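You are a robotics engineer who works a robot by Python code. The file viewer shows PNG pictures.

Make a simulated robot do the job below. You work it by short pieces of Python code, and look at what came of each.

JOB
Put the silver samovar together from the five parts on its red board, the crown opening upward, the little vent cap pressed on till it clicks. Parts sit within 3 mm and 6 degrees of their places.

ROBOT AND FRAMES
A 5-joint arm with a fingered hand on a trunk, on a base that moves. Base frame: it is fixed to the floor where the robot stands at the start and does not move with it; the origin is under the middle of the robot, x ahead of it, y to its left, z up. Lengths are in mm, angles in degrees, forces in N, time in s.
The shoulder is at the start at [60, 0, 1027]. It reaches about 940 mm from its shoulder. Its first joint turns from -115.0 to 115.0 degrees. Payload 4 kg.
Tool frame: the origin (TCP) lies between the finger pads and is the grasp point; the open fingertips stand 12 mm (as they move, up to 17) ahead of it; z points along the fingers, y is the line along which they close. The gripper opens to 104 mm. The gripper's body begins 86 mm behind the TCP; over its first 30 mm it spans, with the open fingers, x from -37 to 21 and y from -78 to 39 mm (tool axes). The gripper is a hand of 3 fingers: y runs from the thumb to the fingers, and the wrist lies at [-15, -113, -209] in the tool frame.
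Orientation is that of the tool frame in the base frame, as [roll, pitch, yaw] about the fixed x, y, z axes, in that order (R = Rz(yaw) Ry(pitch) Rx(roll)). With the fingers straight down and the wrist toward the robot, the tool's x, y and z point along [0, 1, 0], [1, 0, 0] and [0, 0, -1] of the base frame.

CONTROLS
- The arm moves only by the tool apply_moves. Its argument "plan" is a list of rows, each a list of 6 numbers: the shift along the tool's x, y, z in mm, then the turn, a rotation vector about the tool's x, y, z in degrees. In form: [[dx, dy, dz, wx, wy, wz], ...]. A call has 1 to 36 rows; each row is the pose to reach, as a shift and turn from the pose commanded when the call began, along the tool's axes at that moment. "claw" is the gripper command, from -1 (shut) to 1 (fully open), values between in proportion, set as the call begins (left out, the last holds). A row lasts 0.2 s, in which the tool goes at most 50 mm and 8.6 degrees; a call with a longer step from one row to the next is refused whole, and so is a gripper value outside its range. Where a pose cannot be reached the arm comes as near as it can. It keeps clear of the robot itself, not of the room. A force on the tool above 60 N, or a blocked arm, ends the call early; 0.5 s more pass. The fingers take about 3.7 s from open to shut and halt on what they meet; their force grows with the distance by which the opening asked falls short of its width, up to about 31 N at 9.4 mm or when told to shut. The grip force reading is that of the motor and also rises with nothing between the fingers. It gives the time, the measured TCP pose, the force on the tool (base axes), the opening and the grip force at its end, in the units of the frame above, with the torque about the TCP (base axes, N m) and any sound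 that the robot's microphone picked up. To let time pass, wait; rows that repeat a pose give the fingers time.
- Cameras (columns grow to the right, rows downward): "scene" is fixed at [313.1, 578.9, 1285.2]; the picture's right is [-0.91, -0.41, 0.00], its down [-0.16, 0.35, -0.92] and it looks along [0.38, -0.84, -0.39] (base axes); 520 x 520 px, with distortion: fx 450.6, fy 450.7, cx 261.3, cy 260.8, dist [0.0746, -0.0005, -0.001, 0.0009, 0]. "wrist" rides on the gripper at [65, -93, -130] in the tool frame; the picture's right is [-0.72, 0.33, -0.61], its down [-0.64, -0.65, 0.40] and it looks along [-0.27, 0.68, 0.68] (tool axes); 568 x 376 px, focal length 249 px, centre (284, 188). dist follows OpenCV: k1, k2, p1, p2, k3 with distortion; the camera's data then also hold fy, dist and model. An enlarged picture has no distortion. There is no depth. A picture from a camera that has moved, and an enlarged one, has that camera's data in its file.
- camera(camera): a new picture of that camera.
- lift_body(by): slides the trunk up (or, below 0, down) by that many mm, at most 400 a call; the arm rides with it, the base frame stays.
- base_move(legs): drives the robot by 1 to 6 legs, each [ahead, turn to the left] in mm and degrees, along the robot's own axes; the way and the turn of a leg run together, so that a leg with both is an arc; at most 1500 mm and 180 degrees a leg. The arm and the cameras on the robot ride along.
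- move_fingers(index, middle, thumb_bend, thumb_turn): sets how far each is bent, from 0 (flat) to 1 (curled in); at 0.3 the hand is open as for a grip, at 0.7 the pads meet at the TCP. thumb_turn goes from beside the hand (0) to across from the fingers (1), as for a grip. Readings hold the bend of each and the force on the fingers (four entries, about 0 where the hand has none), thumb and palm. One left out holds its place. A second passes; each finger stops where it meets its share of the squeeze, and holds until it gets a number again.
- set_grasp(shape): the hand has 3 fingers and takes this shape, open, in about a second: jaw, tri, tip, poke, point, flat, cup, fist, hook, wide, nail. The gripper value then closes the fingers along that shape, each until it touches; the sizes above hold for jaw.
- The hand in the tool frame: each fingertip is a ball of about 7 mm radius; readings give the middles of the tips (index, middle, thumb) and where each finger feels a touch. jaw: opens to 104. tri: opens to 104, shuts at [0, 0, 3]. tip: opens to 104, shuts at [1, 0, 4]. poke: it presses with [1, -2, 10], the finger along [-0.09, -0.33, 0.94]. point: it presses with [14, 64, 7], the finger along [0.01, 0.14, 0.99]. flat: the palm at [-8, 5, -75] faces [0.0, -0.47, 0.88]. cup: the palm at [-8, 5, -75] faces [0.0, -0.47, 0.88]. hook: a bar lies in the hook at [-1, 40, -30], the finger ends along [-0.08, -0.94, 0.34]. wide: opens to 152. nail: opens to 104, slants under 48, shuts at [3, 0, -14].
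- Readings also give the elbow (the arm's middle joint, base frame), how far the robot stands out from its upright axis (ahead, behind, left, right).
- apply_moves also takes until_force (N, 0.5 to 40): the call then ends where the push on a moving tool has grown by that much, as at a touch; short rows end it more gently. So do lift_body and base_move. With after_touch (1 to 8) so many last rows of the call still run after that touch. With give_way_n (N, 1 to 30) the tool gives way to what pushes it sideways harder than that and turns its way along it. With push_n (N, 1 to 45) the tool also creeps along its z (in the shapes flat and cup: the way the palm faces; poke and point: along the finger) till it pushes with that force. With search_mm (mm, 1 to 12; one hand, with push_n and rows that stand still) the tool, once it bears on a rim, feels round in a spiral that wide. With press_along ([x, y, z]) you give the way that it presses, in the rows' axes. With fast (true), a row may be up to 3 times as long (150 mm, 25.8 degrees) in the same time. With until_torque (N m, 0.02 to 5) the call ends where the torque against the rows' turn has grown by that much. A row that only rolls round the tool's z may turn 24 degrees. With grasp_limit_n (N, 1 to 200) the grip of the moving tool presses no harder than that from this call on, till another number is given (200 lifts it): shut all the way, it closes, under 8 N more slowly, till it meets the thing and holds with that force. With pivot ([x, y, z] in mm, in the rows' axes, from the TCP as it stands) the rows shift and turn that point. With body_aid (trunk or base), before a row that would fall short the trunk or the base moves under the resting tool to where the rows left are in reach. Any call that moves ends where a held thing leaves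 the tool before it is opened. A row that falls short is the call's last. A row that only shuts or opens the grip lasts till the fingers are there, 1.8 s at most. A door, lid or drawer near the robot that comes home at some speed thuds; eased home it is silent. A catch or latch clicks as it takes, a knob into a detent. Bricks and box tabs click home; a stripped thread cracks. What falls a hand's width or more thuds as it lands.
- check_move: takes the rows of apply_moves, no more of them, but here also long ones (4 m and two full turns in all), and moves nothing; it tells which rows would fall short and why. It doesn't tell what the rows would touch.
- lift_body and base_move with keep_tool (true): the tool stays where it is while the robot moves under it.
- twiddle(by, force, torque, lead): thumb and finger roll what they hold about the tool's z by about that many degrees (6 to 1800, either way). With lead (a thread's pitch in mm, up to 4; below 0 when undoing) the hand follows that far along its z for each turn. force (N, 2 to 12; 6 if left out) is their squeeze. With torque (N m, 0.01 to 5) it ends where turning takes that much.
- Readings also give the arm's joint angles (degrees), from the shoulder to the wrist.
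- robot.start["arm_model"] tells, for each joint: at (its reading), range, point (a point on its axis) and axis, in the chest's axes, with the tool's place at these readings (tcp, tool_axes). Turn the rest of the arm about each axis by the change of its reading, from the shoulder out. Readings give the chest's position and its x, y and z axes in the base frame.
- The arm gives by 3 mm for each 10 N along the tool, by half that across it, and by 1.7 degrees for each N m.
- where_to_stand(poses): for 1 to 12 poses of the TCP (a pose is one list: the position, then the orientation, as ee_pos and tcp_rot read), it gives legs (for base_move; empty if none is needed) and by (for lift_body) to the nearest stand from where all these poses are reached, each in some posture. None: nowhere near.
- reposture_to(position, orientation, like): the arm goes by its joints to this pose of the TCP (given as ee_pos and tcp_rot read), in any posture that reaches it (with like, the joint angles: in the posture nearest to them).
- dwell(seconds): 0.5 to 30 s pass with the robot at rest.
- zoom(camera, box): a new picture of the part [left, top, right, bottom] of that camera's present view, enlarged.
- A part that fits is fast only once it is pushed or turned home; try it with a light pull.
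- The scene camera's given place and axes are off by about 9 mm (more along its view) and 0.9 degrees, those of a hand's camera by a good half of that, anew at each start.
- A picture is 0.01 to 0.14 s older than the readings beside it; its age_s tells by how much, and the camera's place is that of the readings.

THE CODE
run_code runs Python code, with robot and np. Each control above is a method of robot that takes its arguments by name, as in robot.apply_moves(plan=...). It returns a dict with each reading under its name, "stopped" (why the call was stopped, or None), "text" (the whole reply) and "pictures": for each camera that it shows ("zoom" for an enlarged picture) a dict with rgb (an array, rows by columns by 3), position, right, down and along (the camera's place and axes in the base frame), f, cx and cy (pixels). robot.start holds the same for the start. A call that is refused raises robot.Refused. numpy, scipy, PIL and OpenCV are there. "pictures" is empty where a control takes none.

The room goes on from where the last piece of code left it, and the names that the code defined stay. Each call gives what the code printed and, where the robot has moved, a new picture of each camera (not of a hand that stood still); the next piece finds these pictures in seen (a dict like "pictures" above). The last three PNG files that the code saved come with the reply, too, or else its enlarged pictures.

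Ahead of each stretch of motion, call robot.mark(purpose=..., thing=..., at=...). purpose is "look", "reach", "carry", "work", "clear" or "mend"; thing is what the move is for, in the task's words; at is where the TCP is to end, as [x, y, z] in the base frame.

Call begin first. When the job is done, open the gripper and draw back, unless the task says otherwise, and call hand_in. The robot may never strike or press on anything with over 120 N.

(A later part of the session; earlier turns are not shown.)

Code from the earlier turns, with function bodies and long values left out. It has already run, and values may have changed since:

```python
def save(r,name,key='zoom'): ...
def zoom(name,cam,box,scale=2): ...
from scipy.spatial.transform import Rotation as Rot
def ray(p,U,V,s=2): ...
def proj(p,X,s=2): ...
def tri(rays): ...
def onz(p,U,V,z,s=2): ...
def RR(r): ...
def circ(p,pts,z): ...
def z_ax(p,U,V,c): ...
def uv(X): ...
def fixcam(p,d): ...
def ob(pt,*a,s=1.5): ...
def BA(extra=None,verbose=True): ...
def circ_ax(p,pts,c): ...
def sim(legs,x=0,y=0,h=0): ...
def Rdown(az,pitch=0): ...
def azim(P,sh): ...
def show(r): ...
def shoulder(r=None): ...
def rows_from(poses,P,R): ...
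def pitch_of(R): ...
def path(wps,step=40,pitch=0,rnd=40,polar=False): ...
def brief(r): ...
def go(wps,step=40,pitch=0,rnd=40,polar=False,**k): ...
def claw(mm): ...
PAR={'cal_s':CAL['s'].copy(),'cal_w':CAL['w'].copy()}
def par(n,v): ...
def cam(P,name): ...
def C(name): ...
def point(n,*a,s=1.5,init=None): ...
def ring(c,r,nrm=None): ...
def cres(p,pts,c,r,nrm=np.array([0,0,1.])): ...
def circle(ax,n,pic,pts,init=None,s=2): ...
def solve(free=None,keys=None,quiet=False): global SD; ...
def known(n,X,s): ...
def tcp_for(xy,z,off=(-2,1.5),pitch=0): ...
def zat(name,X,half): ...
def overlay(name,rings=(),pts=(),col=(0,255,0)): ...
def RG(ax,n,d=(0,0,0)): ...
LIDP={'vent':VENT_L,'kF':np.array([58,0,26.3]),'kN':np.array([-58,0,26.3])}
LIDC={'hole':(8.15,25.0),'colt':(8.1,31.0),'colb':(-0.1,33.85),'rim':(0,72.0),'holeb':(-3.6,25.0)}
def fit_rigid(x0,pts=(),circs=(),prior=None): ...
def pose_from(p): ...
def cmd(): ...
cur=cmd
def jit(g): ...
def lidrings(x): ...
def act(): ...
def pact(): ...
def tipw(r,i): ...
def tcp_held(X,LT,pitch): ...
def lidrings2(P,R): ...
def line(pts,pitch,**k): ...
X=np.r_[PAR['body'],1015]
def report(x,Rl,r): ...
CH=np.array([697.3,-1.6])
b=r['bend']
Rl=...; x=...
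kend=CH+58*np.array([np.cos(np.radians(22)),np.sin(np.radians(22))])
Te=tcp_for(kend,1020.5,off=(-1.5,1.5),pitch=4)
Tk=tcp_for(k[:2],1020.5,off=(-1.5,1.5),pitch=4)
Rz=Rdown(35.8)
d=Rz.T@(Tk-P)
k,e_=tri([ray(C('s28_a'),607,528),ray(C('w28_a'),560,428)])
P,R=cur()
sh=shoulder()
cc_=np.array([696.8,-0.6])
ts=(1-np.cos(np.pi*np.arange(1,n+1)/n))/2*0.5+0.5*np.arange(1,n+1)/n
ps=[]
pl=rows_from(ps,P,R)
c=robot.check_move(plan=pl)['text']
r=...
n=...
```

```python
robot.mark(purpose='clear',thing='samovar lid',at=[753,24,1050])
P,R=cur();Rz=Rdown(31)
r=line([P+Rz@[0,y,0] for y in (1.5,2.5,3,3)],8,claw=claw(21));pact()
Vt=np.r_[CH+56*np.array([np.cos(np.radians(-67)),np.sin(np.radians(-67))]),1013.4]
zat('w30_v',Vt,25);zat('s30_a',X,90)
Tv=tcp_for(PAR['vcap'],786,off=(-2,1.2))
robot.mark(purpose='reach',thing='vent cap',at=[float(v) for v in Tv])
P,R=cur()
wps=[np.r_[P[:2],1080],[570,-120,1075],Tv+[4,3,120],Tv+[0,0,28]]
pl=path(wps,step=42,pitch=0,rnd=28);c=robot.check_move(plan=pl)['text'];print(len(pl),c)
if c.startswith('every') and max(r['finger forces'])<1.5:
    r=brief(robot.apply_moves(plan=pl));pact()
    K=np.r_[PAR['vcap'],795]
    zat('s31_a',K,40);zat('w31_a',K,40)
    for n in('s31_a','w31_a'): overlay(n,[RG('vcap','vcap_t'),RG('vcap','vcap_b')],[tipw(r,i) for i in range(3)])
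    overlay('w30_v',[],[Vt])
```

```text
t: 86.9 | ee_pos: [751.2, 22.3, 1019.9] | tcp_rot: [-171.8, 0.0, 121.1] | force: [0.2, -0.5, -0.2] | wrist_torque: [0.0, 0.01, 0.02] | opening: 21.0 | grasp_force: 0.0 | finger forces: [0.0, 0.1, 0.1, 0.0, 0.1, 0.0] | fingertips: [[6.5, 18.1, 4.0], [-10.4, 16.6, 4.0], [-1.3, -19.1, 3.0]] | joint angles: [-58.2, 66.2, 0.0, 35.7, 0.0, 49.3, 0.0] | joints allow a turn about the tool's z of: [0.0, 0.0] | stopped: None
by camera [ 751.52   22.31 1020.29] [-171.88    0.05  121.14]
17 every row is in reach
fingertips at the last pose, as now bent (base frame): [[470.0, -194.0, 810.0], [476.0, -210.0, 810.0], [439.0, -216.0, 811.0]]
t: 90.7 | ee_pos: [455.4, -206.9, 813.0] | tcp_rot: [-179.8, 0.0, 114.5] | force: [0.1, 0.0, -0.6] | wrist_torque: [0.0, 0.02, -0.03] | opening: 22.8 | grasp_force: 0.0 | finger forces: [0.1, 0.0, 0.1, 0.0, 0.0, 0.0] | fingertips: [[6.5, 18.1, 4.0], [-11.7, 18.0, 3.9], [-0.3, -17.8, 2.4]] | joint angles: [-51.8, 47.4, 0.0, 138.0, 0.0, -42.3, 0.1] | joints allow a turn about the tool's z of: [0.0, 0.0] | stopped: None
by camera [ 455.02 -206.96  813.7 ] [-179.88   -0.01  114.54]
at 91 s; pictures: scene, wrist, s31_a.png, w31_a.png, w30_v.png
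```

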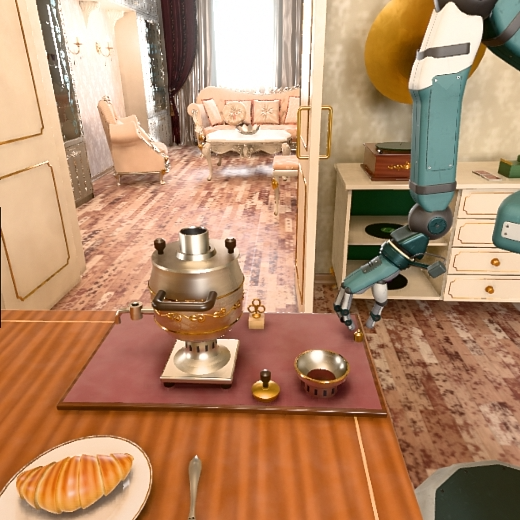

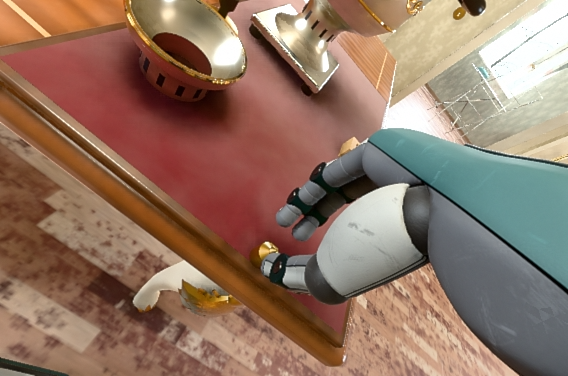

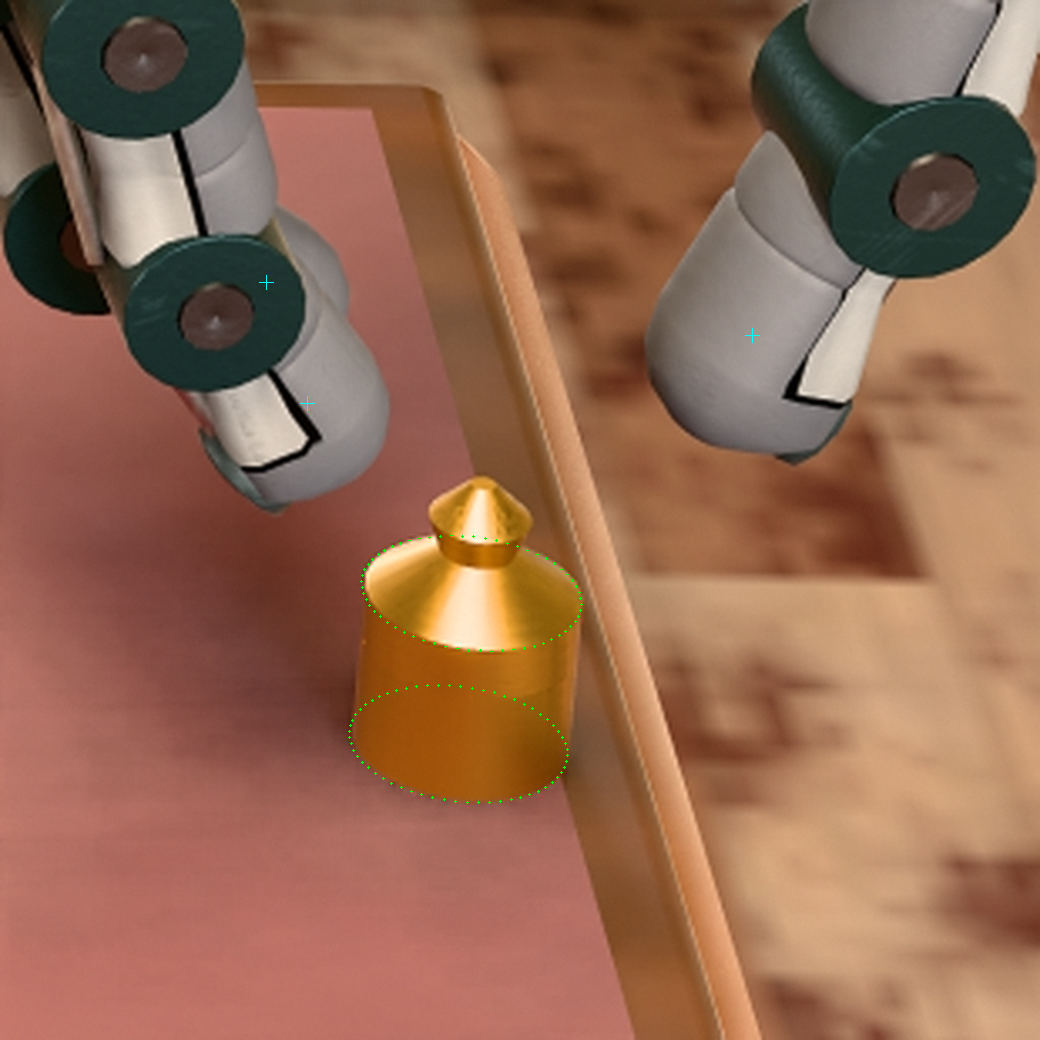

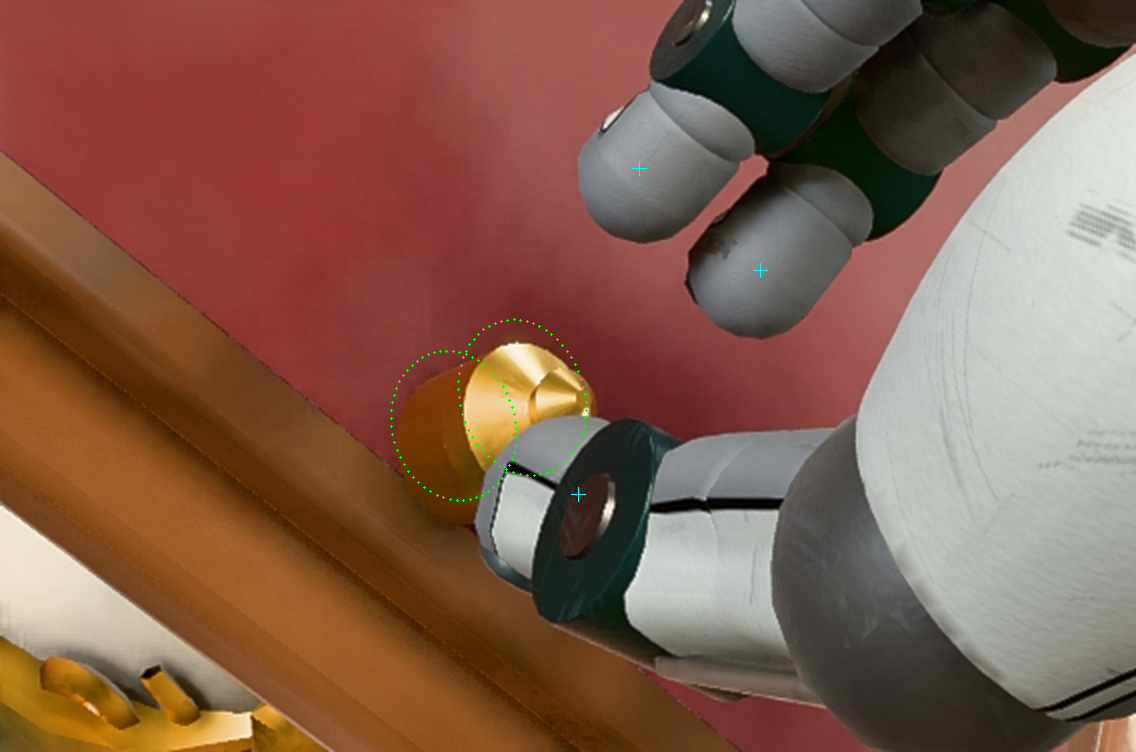

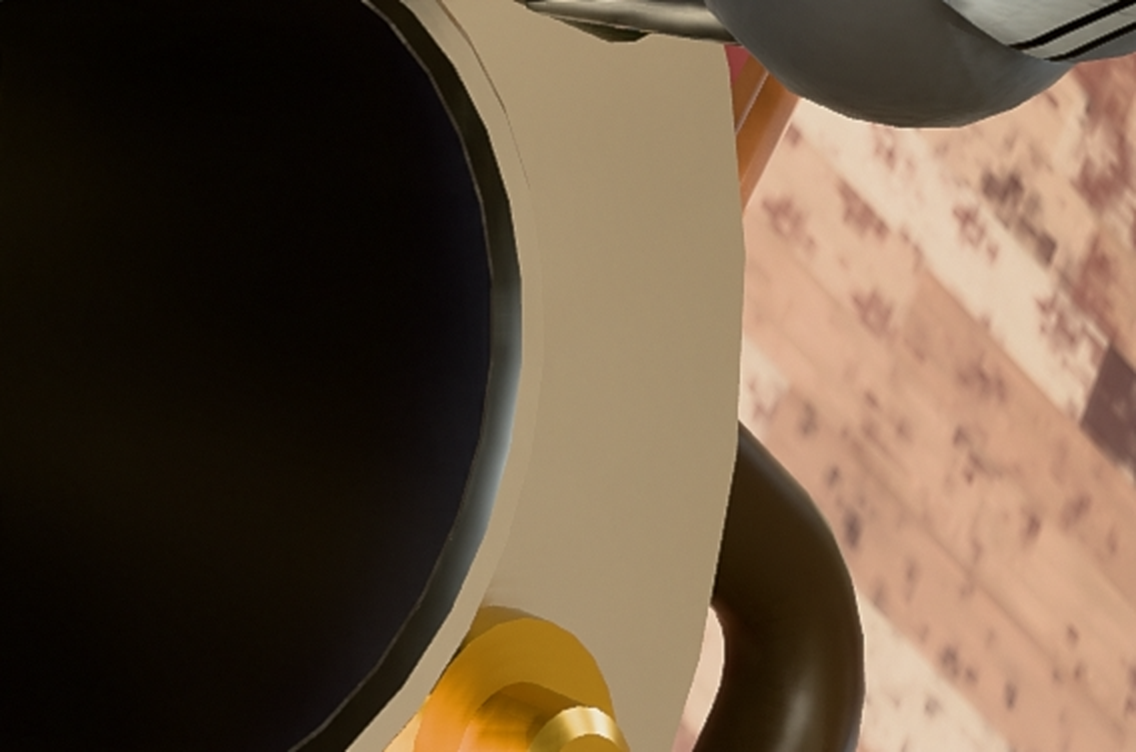

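```python
S31=r
VC={'tip':np.array([0,0,24.4]),'sh':(14,8.5),'b':(0,8.5)}
xv,_=fit_rigid([458,-210,772.5,0,0,0],pts=[(VC['tip'],'s31_a',482,478),(VC['tip'],'w31_a',589,398)],
 circs=[(VC['sh'],'s_vcap',[(629,480),(645,513),(690,540),(745,549),(800,543),(838,523),(852,495)]),(VC['sh'],'w31_a',[(486,470),(470,440),(464,405),(472,370),(493,349),(520,342),(550,351),(575,371)])],prior=np.array([99,99,99,.01,.01,.01]))
P,R=act();print('cap in tool',R.T@(xv[:3]-P),'cmd',cur()[0],'act',P)
zat('s31_lid',X,90);overlay('s31_lid',lidrings(np.array([697.3,-1.6,1000.7,0,0,23])))
```

```text
fit [ 458.38 -211.4   770.87    0.     -0.      0.  ] +- [0.08 0.12 0.11 0.01 0.01 0.01] rms 0.8799558627483519
cap in tool [-5.44  1.29 42.83] cmd [ 456.03 -207.42  814.15] act [ 455.02 -206.96  813.7 ]
at 91 s; pictures: scene, wrist, s31_lid.png
```

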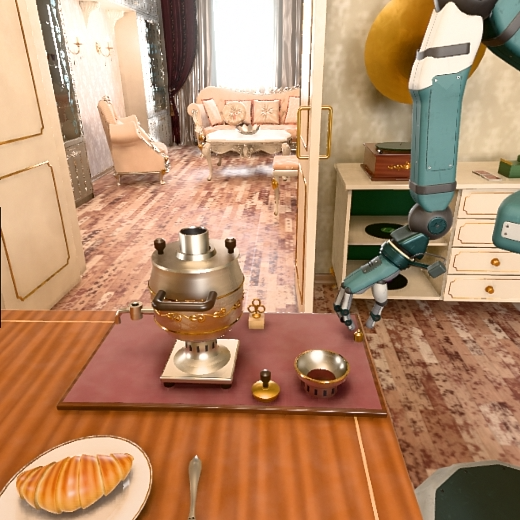

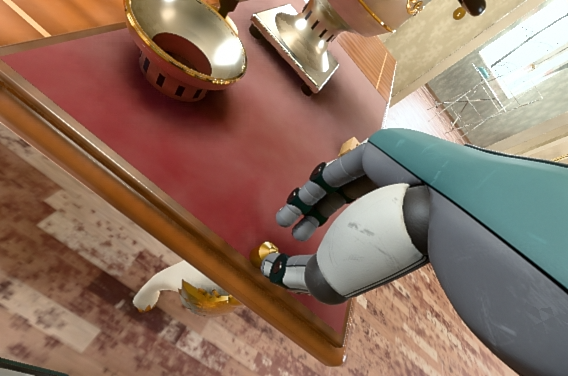

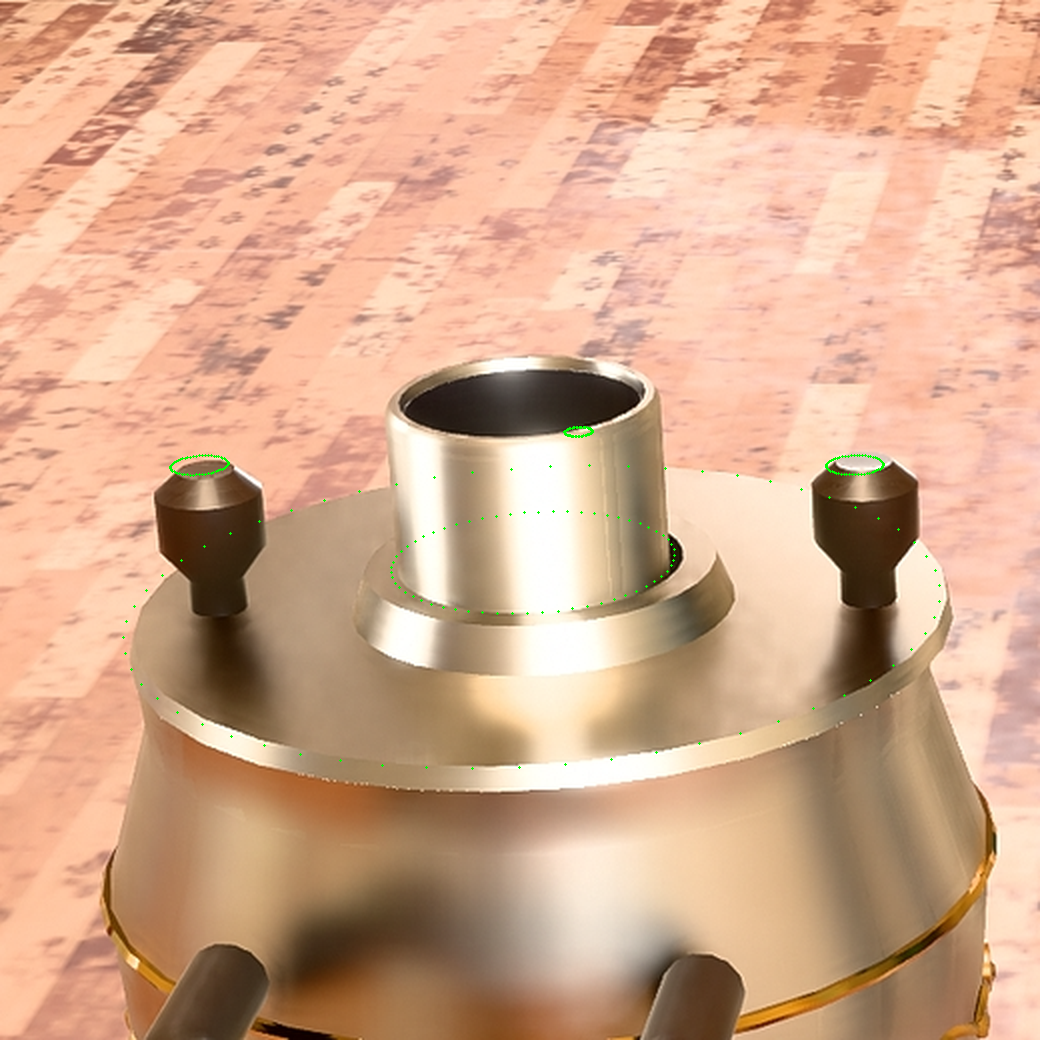

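```python
P,R=cur();Rz=Rdown(24.5)
T=P+Rz@[-2.4,0,29.0]
r=line([P+Rz@[-1.5,0,3],P+Rz@[-2.4,0,8],P+Rz@[-2.4,0,13],P+Rz@[-2.4,0,18],P+Rz@[-2.4,0,22.5],P+Rz@[-2.4,0,26],P+Rz@[-2.4,0,28],T],0,until_force=2.5);P,R=pact()
print('cap in tool',R.T@(xv[:3]-P))
r=brief(robot.apply_moves(plan=[[0]*6],claw=-1,grasp_limit_n=9));P,R=pact()
K=np.r_[PAR['vcap'],785]
zat('s32_a',K,35);zat('w32_a',K,30)
def vrings(x):
    n=Rot.from_rotvec(np.radians([x[3],x[4],0])).as_matrix()[:,2]
    return [(x[:3],8.5,n),(x[:3]+14*n,8.5,n),(x[:3]+24.4*n,0.3,n)]
for n in('s32_a','w32_a'): overlay(n,vrings(xv),[tipw(r,i) for i in range(3)])
```

```text
t: 92.7 | ee_pos: [457.7, -209.4, 784.9] | tcp_rot: [-180.0, 0.0, 114.1] | force: [0.3, 1.2, -0.4] | wrist_torque: [-0.01, -0.03, 0.0] | opening: 22.8 | grasp_force: 0.0 | finger forces: [0.0, 0.0, 0.1, 0.1, 0.0, 0.1] | fingertips: [[6.5, 18.1, 4.0], [-11.7, 18.0, 3.9], [-0.3, -17.8, 2.4]] | joint angles: [-51.3, 53.1, 0.0, 135.3, 0.0, -45.3, 0.1] | joints allow a turn about the tool's z of: [0.0, 0.0] | stopped: None
by camera [ 458.49 -210.98  785.07] [-179.86   -0.01  114.03]
cap in tool [-0.34 -0.24 14.2 ]
t: 94.2 | ee_pos: [457.5, -209.5, 784.9] | tcp_rot: [-180.0, 0.0, 114.1] | force: [0.4, -0.4, 0.0] | mean force: [0.07, 0.13, 0.16] | wrist_torque: [0.02, 0.02, -0.01] | opening: 10.2 | grasp_force: 6.6 | finger forces: [3.3, 1.9, 0.1, 0.0, 4.5, 0.0] | fingertips: [[6.1, 12.2, 3.4], [-10.6, 10.1, 3.8], [-0.5, -12.9, 3.1]] | touch: [[3.2, 8.1, 4.1], [-7.9, 5.7, 2.9], [-2.4, -7.8, 3.2]] | joint angles: [-51.3, 53.1, 0.0, 135.3, 0.0, -45.3, 0.1] | joints allow a turn about the tool's z of: [0.0, 0.0] | stopped: None
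by camera [ 458.25 -211.09  785.03] [-179.84   -0.01  114.03]
at 94 s; pictures: scene, wrist, s32_a.png, w32_a.png
```

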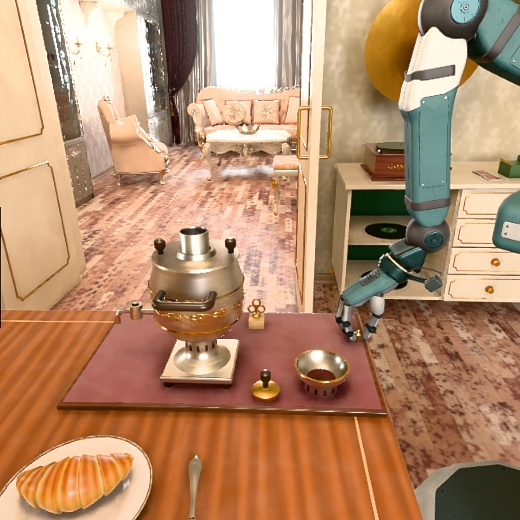

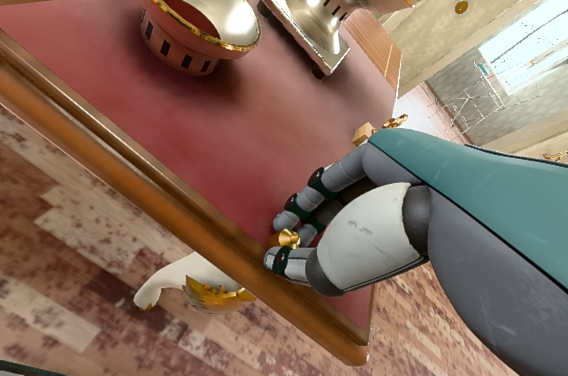

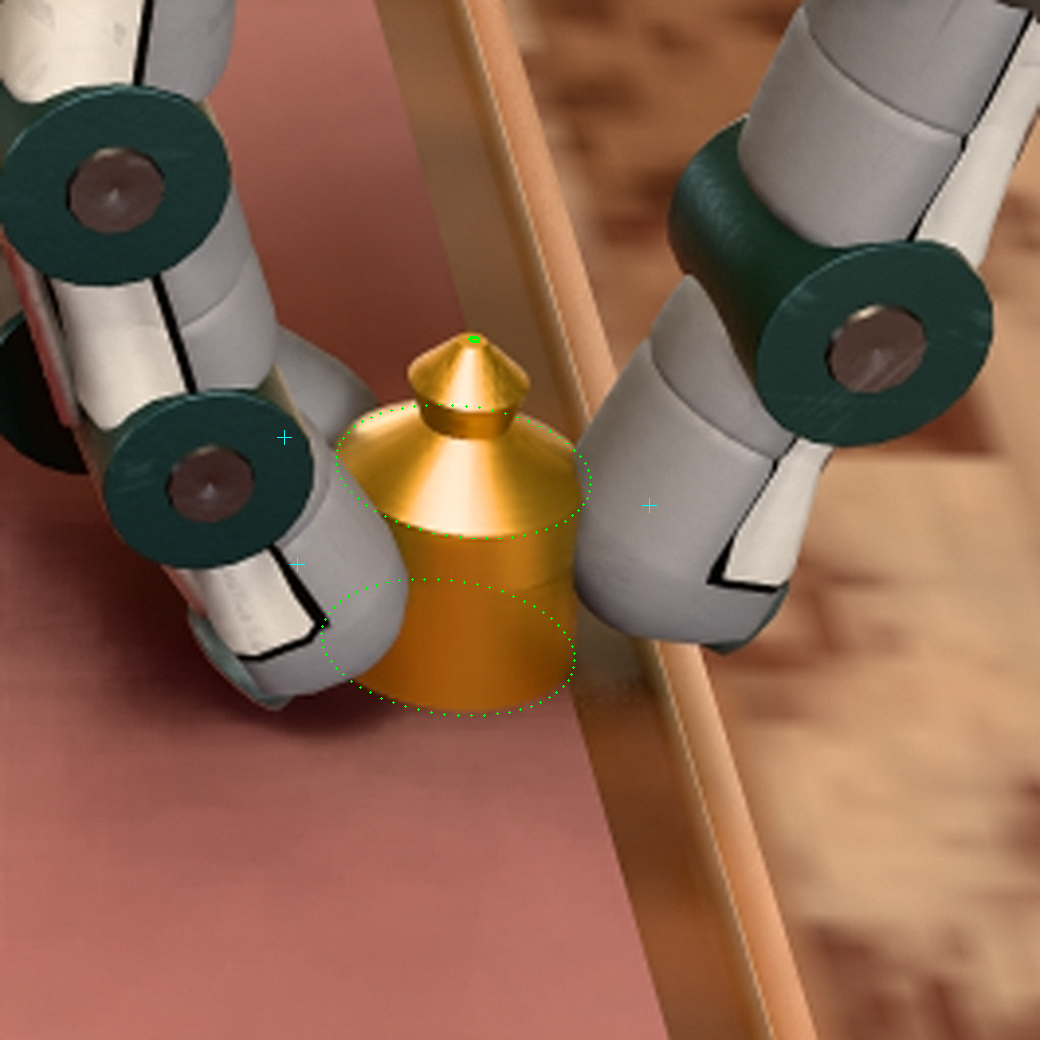

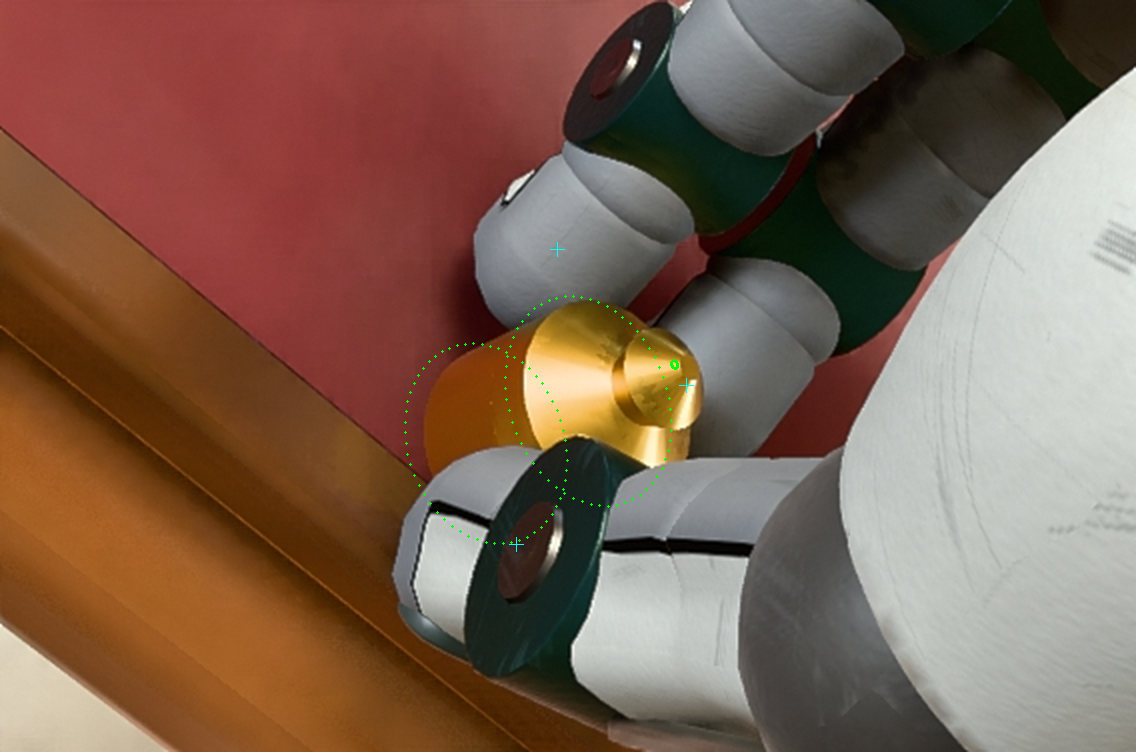

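```python
Vt=np.array([718,-53.8,1013.4])
Th=tcp_for(Vt[:2],1038,off=(4,0))
robot.mark(purpose='carry',thing='vent cap',at=[float(v) for v in tcp_for(Vt[:2],1018.5,off=(-1.5,0))])
P,R=cur()
wps=[P+[0,0,60],[600,-135,1055],Th+[0,0,17],Th]
pl=path(wps,step=34,pitch=0,rnd=45);c=robot.check_move(plan=pl)['text'];print(len(pl),c)
if c.startswith('every'):
    r=brief(robot.apply_moves(plan=pl));P,R=pact();S33=r;A33=(P,R)
    K=Vt+[0,0,15]
    zat('s33_a',K+[0,0,12],32);zat('w33_a',K,26);zat('w33_b',np.r_[CH,1020],85)
    xv=np.r_[P+R@[-1.5,0,13.6],0,0,0]
    for n in('s33_a','w33_a','w33_b'): overlay(n,vrings(xv)+lidrings(np.array([696.1,-2.3,1000.7,0,0,23]))+[(np.r_[CH,1038.3],20.6)],[tipw(r,i) for i in range(3)])
```

```text
17 every row is in reach
fingertips at the last pose, as now bent (base frame): [[728.0, -47.0, 1034.0], [734.0, -63.0, 1034.0], [708.0, -63.0, 1035.0]]
t: 98.1 | ee_pos: [719.6, -57.1, 1038.7] | tcp_rot: [179.8, 0.2, 116.8] | force: [-0.8, 0.6, -0.3] | wrist_torque: [-0.06, -0.02, 0.01] | opening: 9.7 | grasp_force: 8.9 | finger forces: [4.9, 3.2, 0.1, 0.0, 7.8, 0.1] | fingertips: [[5.9, 10.7, 3.8], [-10.6, 10.1, 3.8], [-0.5, -12.9, 3.1]] | touch: [[4.4, 7.3, 2.8], [-7.3, 6.1, 2.8], [-0.2, -8.6, 3.1]] | joint angles: [-53.9, 43.1, 0.0, 78.3, 0.0, 21.4, -0.1] | joints allow a turn about the tool's z of: [0.0, 0.0] | stopped: None
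by camera [ 720.54  -57.18 1037.68] [179.8    0.05 116.78]
at 98 s; pictures: scene, wrist, s33_a.png, w33_a.png, w33_b.png
```

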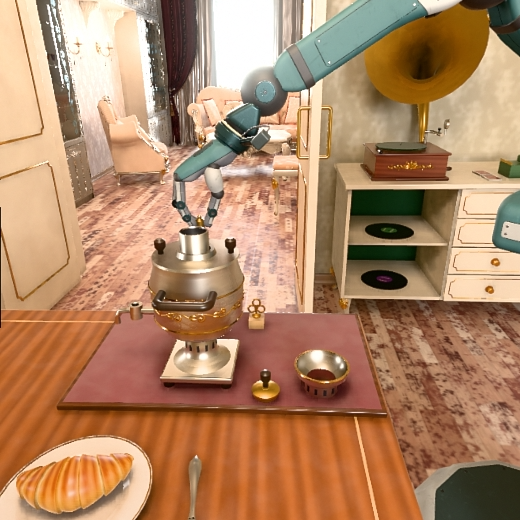

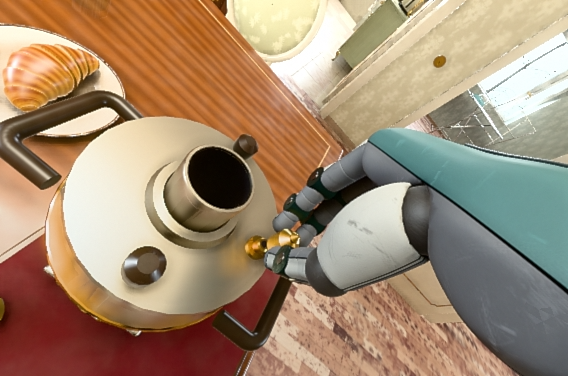

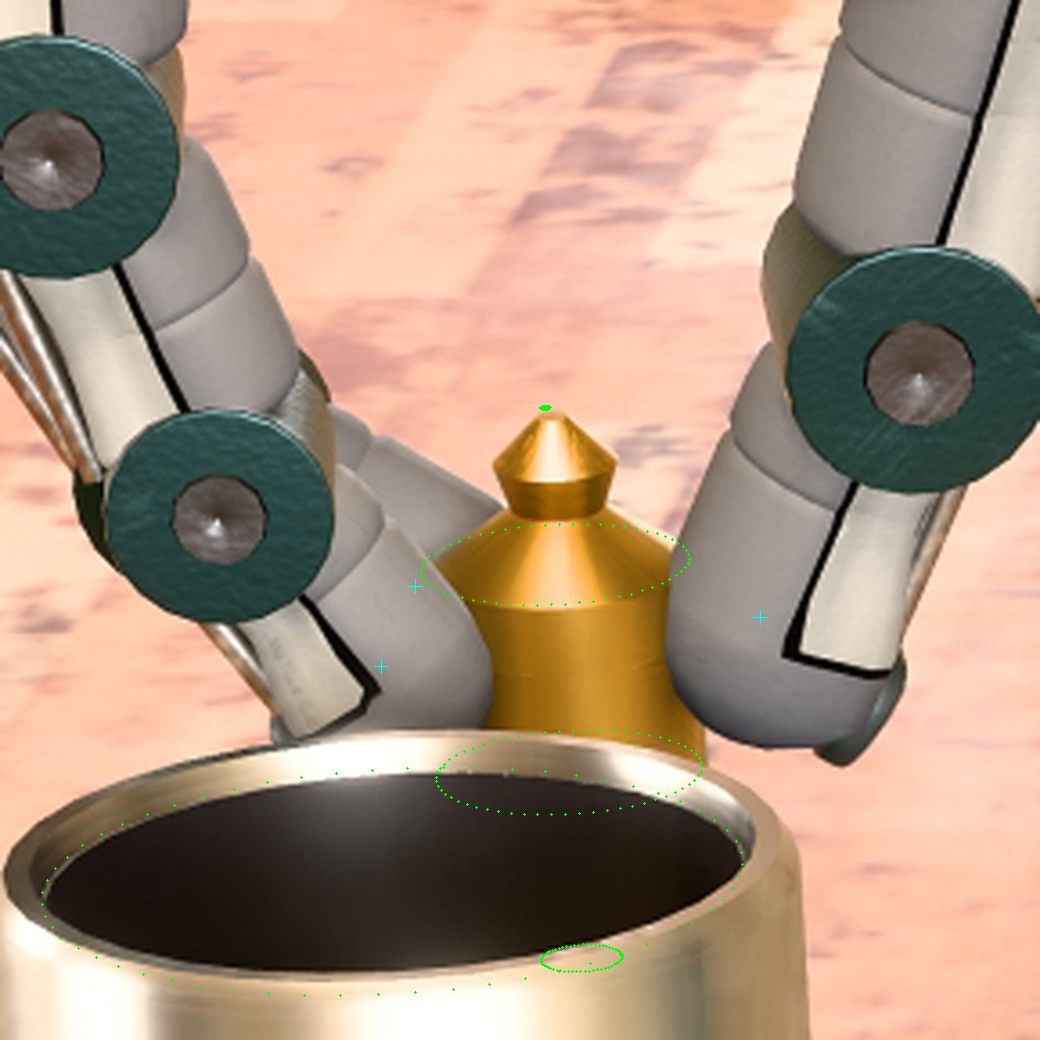

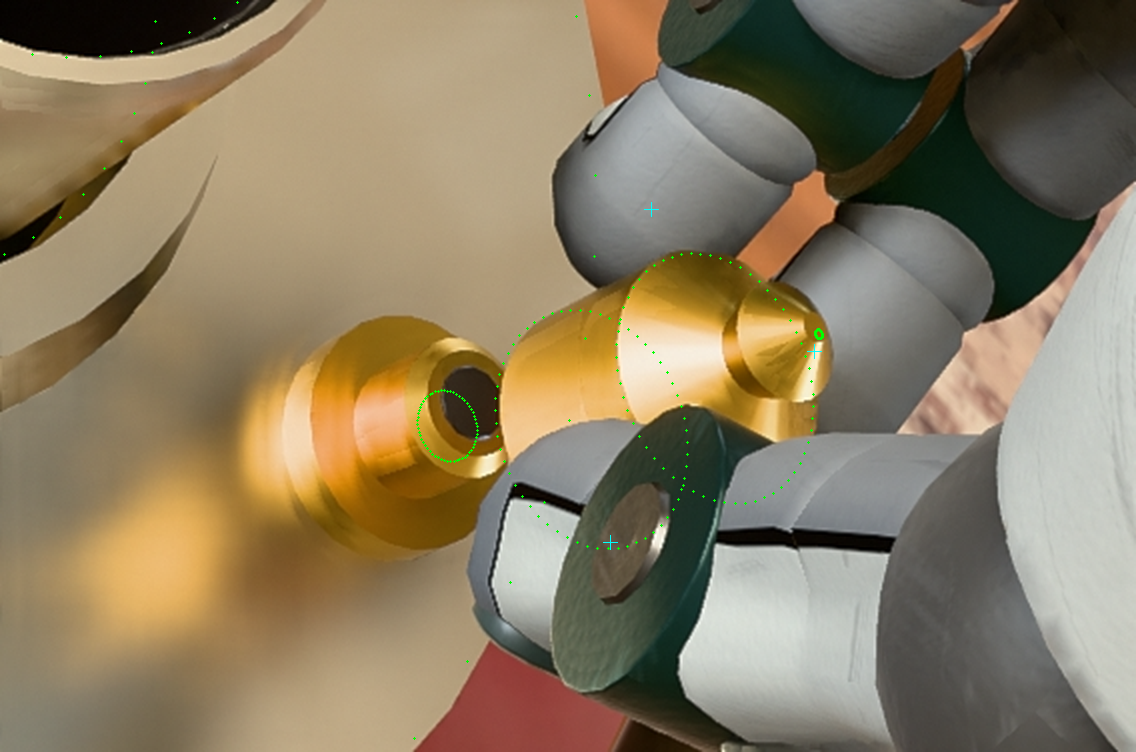

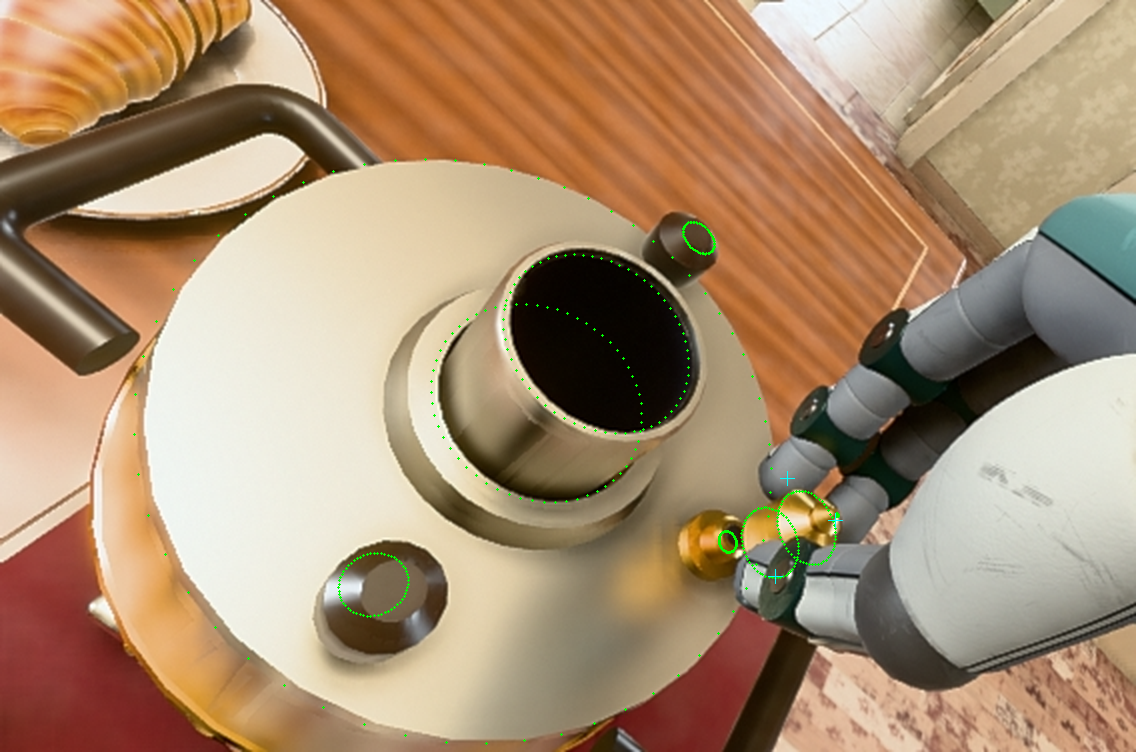

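```python
rimw=[(143,450),(152,360),(190,275),(260,205),(350,167),(450,160),(560,185),(640,232),(735,335),(768,420),(720,633),(640,698),(560,730),(480,739),(390,730),(290,685),(205,610),(158,525)]
ptsw=[(LIDP['kN'],'w33_b',385,587),(LIDP['kF'],'w33_b',699,236),(LIDP['vent'],'w33_a',473,403)]
ptss=[(LIDP['kF'],'s31_lid',205,468),(LIDP['kN'],'s31_lid',864,464)]
pr=np.array([99,99,99,.1,.1,99])
xa,Ra=fit_rigid([696,-2,1000.7,0,0,24],pts=ptsw,circs=[(LIDC['rim'],'w33_b',rimw)],prior=pr)
xb,Rb=fit_rigid([696,-2,1000.7,0,0,24],pts=ptsw+ptss,circs=[(LIDC['rim'],'w33_b',rimw)],prior=pr)
xv,Rv=fit_rigid(xv,pts=[(VC['tip'],'s33_a',551,414),(VC['tip'],'w33_a',813,329)],
 circs=[(VC['sh'],'s33_a',[(470,603),(540,610),(610,603),(660,588)]),(VC['sh'],'w33_a',[(640,415),(622,375),(617,340),(625,295),(650,263),(690,251),(730,256),(770,278),(816,420)]),(VC['b'],'w33_a',[(506,450),(501,400),(510,355),(535,323)]),(VC['b'],'s33_a',[(706,760)])],prior=np.array([99,99,99,5,5,.01]))
P,R=A33
print('cap base in tool',R.T@(xv[:3]-P),'axis',np.degrees(R.T@Rv[:,2]))
for xx,Rm in((xa,Ra),(xb,Rb)):
    v=xx[:3]+Rm@LIDP['vent'];v2=onz(C('w33_a'),473,403,v[2]);print('vent',v,'in tool',R.T@(v-P),R.T@(v2-P),'offset',R.T@(v2-xv[:3]))
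print(cur()[0],P)
print('flange',circ_ax(C('s_knob'),[(719,210),(735,240),(770,254),(806,258),(850,253),(880,238),(894,212),(880,185),(735,180)],PAR['vent0'][:2]),'nipple',circ_ax(C('s_knob'),[(757,148),(770,165),(808,174),(845,166),(859,148)],PAR['vent0'][:2]),PAR['vent0'])
```

```text
fit [ 696.94   -2.46 1001.25   -0.08   -0.03   24.55] +- [0.13 0.11 0.27 0.1  0.1  0.16] rms 1.171677786340794
fit [ 696.92   -2.41 1000.73   -0.06   -0.11   24.63] +- [0.12 0.12 0.2  0.1  0.11 0.17] rms 1.4319781585579006
fit [ 721.83  -58.65 1024.2    -1.45   -1.93    0.  ] +- [0.16 0.1  0.11 0.37 0.46 0.01] rms 1.979788699740185
cap base in tool [-1.87  0.44 13.49] axis [  2.11  -0.87 -57.25]
vent [ 720.36  -53.26 1014.01] in tool [ 3.6   1.53 23.68] [ 3.39  1.77 23.68] offset [ 5.27  1.32 10.19]
vent [ 720.4   -53.17 1013.5 ] in tool [ 3.66  1.6  24.18] [ 3.17  2.08 24.18] offset [ 5.04  1.64 10.7 ]
[ 719.88  -57.42 1038.09] [ 720.54  -57.18 1037.68]
flange (array([786.77,   9.28]), 0.29) nipple (array([794.19,   5.21]), 0.1) [ 562.85 -221.11  795.88]
at 98 s; pictures: scene, wrist
```

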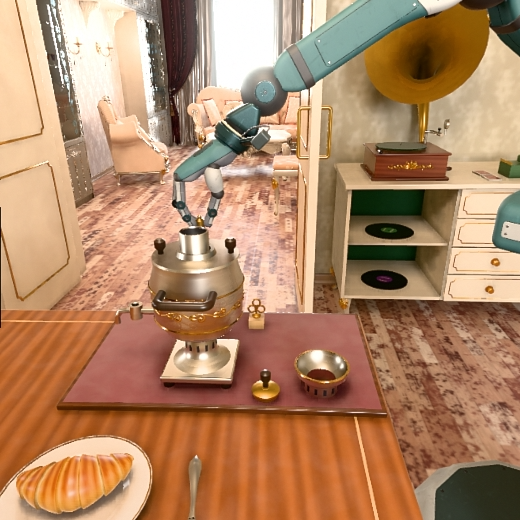

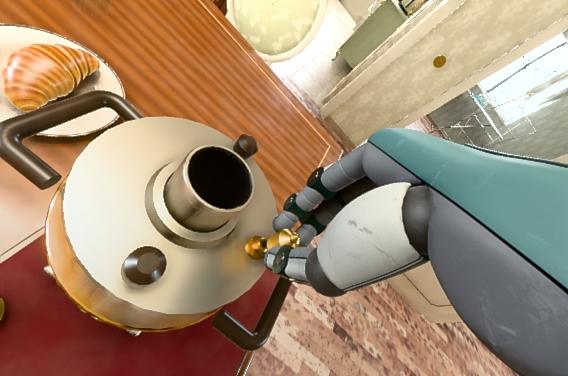

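```python
LID5=xb;VT=R.T@(xv[:3]-P);VN=R.T@Rv[:,2]
P,R=cur();Rz=Rdown(27)
r=line([P+Rz@np.array([5.2*a,1.4*a,8.3*b_]) for a,b_ in((.3,.15),(.7,.45),(.95,.8),(1,1))],0);P,R=pact();A34=(P,R)
zat('s34_a',K+[0,0,12],32);zat('w34_a',K-[0,0,8],24);zat('w34_b',np.r_[CH,1020],85)
xv2=np.r_[P+R@VT,xv[3:]]
vf=xb[:3]+Rb@LIDP['vent']-[0,0,9.1]
for n in('s34_a','w34_a','w34_b'): overlay(n,vrings(xv2)+lidrings(xb)+[(vf,9.0),(vf,5)])
```

```text
t: 99.1 | ee_pos: [718.6, -51.3, 1029.8] | tcp_rot: [179.6, -0.2, 117.1] | force: [-1.0, 0.3, -0.7] | wrist_torque: [0.02, 0.03, -0.01] | opening: 9.7 | grasp_force: 9.4 | finger forces: [4.8, 3.3, 0.0, 0.0, 7.7, 0.0] | fingertips: [[5.9, 10.7, 3.8], [-10.6, 10.1, 3.8], [-0.5, -12.9, 3.1]] | touch: [[4.2, 7.0, 2.9], [-8.6, 5.8, 2.6], [0.5, -8.8, 2.2]] | joint angles: [-54.4, 43.8, 0.0, 78.4, 0.0, 20.5, 0.3] | joints allow a turn about the tool's z of: [0.0, 0.0] | stopped: None
by camera [ 718.46  -52.25 1028.71] [179.75  -0.19 116.99]
at 99 s; pictures: scene, wrist, s34_a.png, w34_a.png, w34_b.png
```

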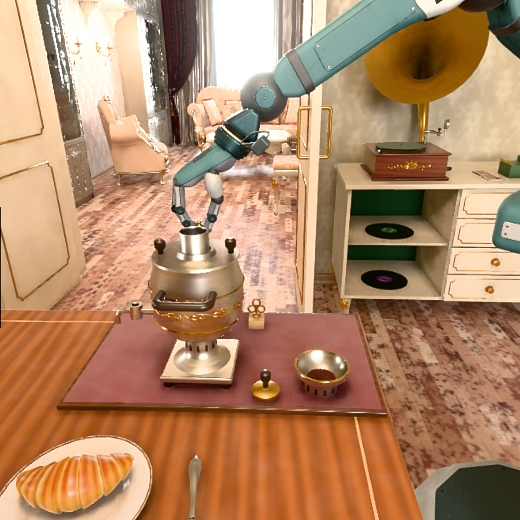

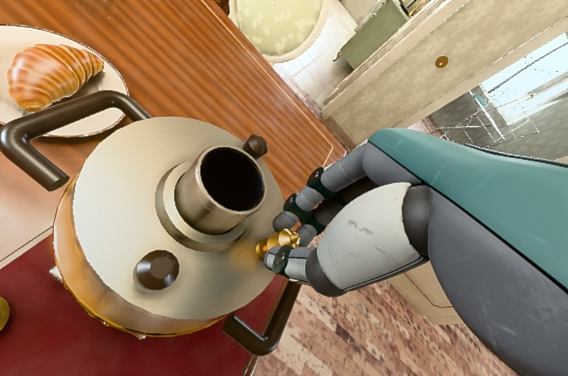

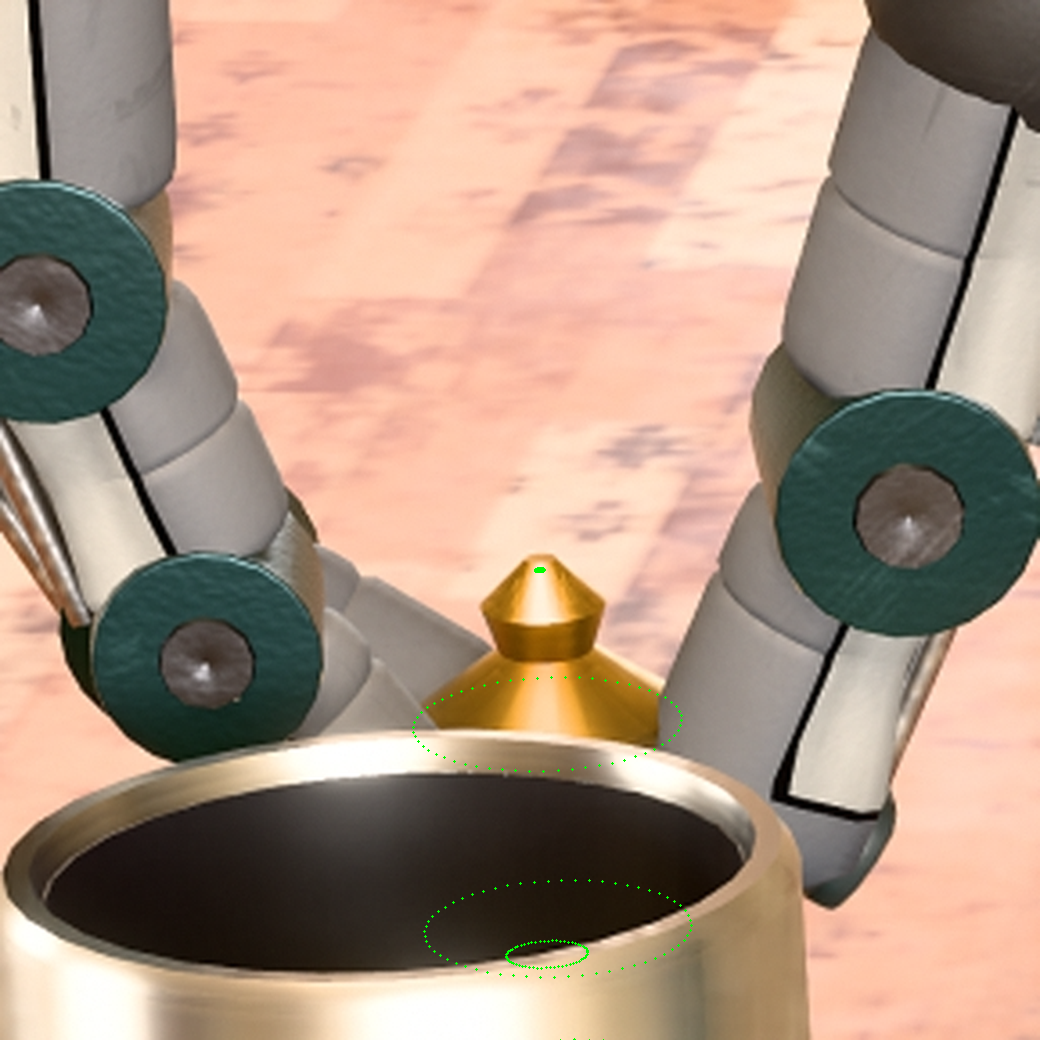

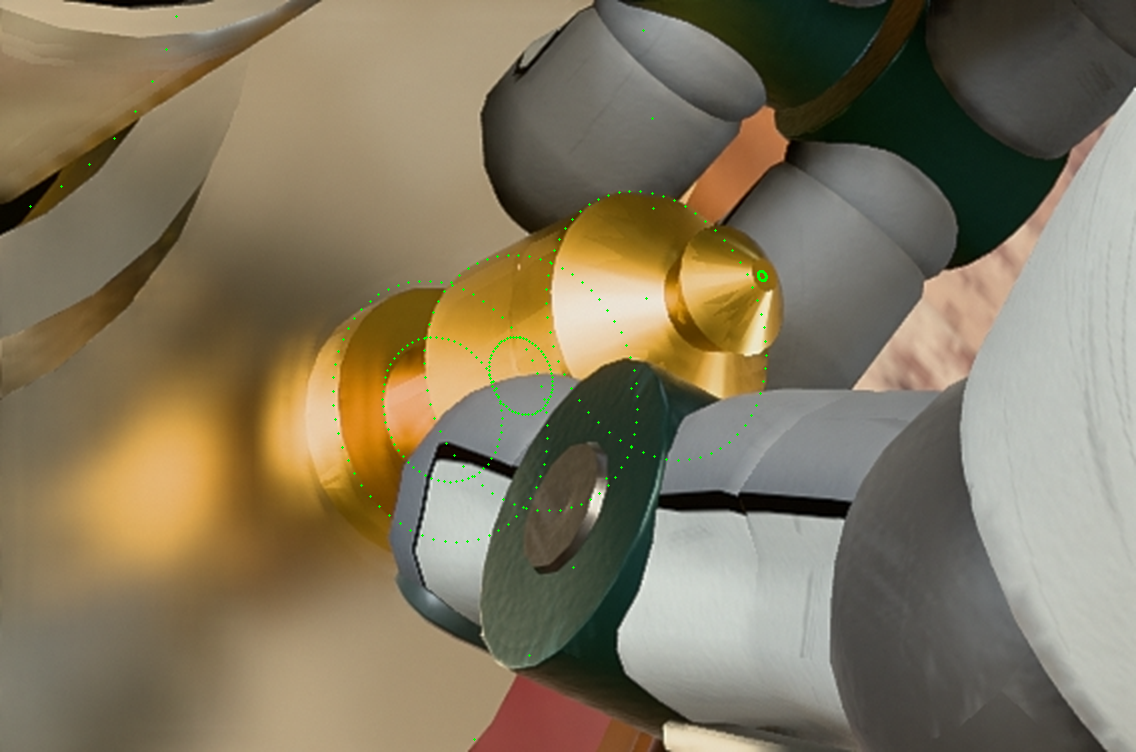

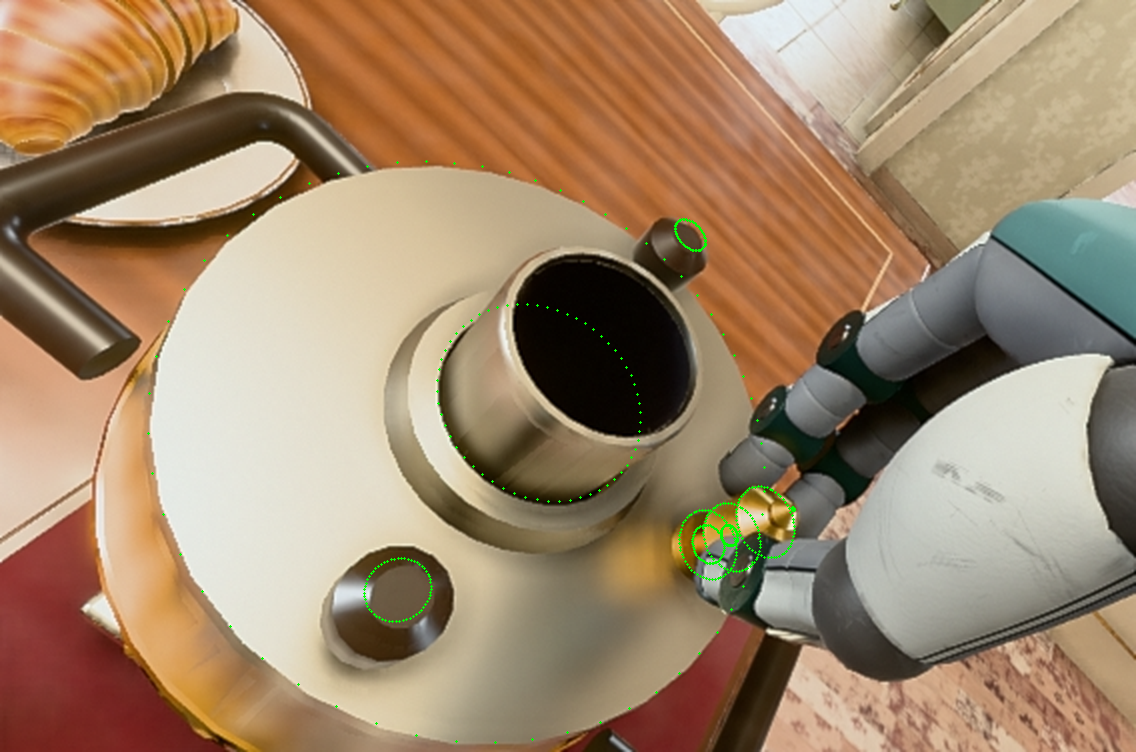

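```python
P,R=cur()
r=line([P+Rz@[-0.1,0,d] for d in np.arange(1.2,12.5,1.1)],0,until_force=4);P,R=pact();A35=(P,R);print(cur()[0])
zat('s35_a',K+[0,0,12],32);zat('w35_a',K-[0,0,12],24)
xv2=np.r_[P+R@VT,xv[3:]]
for n in('s35_a','w35_a'): overlay(n,vrings(np.r_[vf,0,0,0]))
```

```text
t: 101.7 | ee_pos: [719.7, -51.7, 1018.1] | tcp_rot: [179.6, -0.1, 117.1] | force: [-0.1, -1.2, 2.7] | wrist_torque: [0.01, 0.01, -0.01] | opening: 9.8 | grasp_force: 9.4 | finger forces: [4.6, 3.4, 0.0, 0.0, 8.0, 0.0] | fingertips: [[5.9, 10.7, 3.8], [-10.6, 10.1, 3.8], [-0.5, -12.9, 3.1]] | touch: [[3.9, 7.1, 3.1], [-8.1, 5.7, 3.7], [-0.9, -8.5, 2.6]] | joint angles: [-54.3, 44.9, 0.0, 78.4, 0.0, 19.3, 0.3] | joints allow a turn about the tool's z of: [0.0, 0.0] | stopped: None
by camera [ 718.96  -52.29 1018.37] [179.67  -0.15 117.01]
[ 718.83  -52.2  1017.57]
at 102 s; pictures: scene, wrist, s35_a.png, w35_a.png
```

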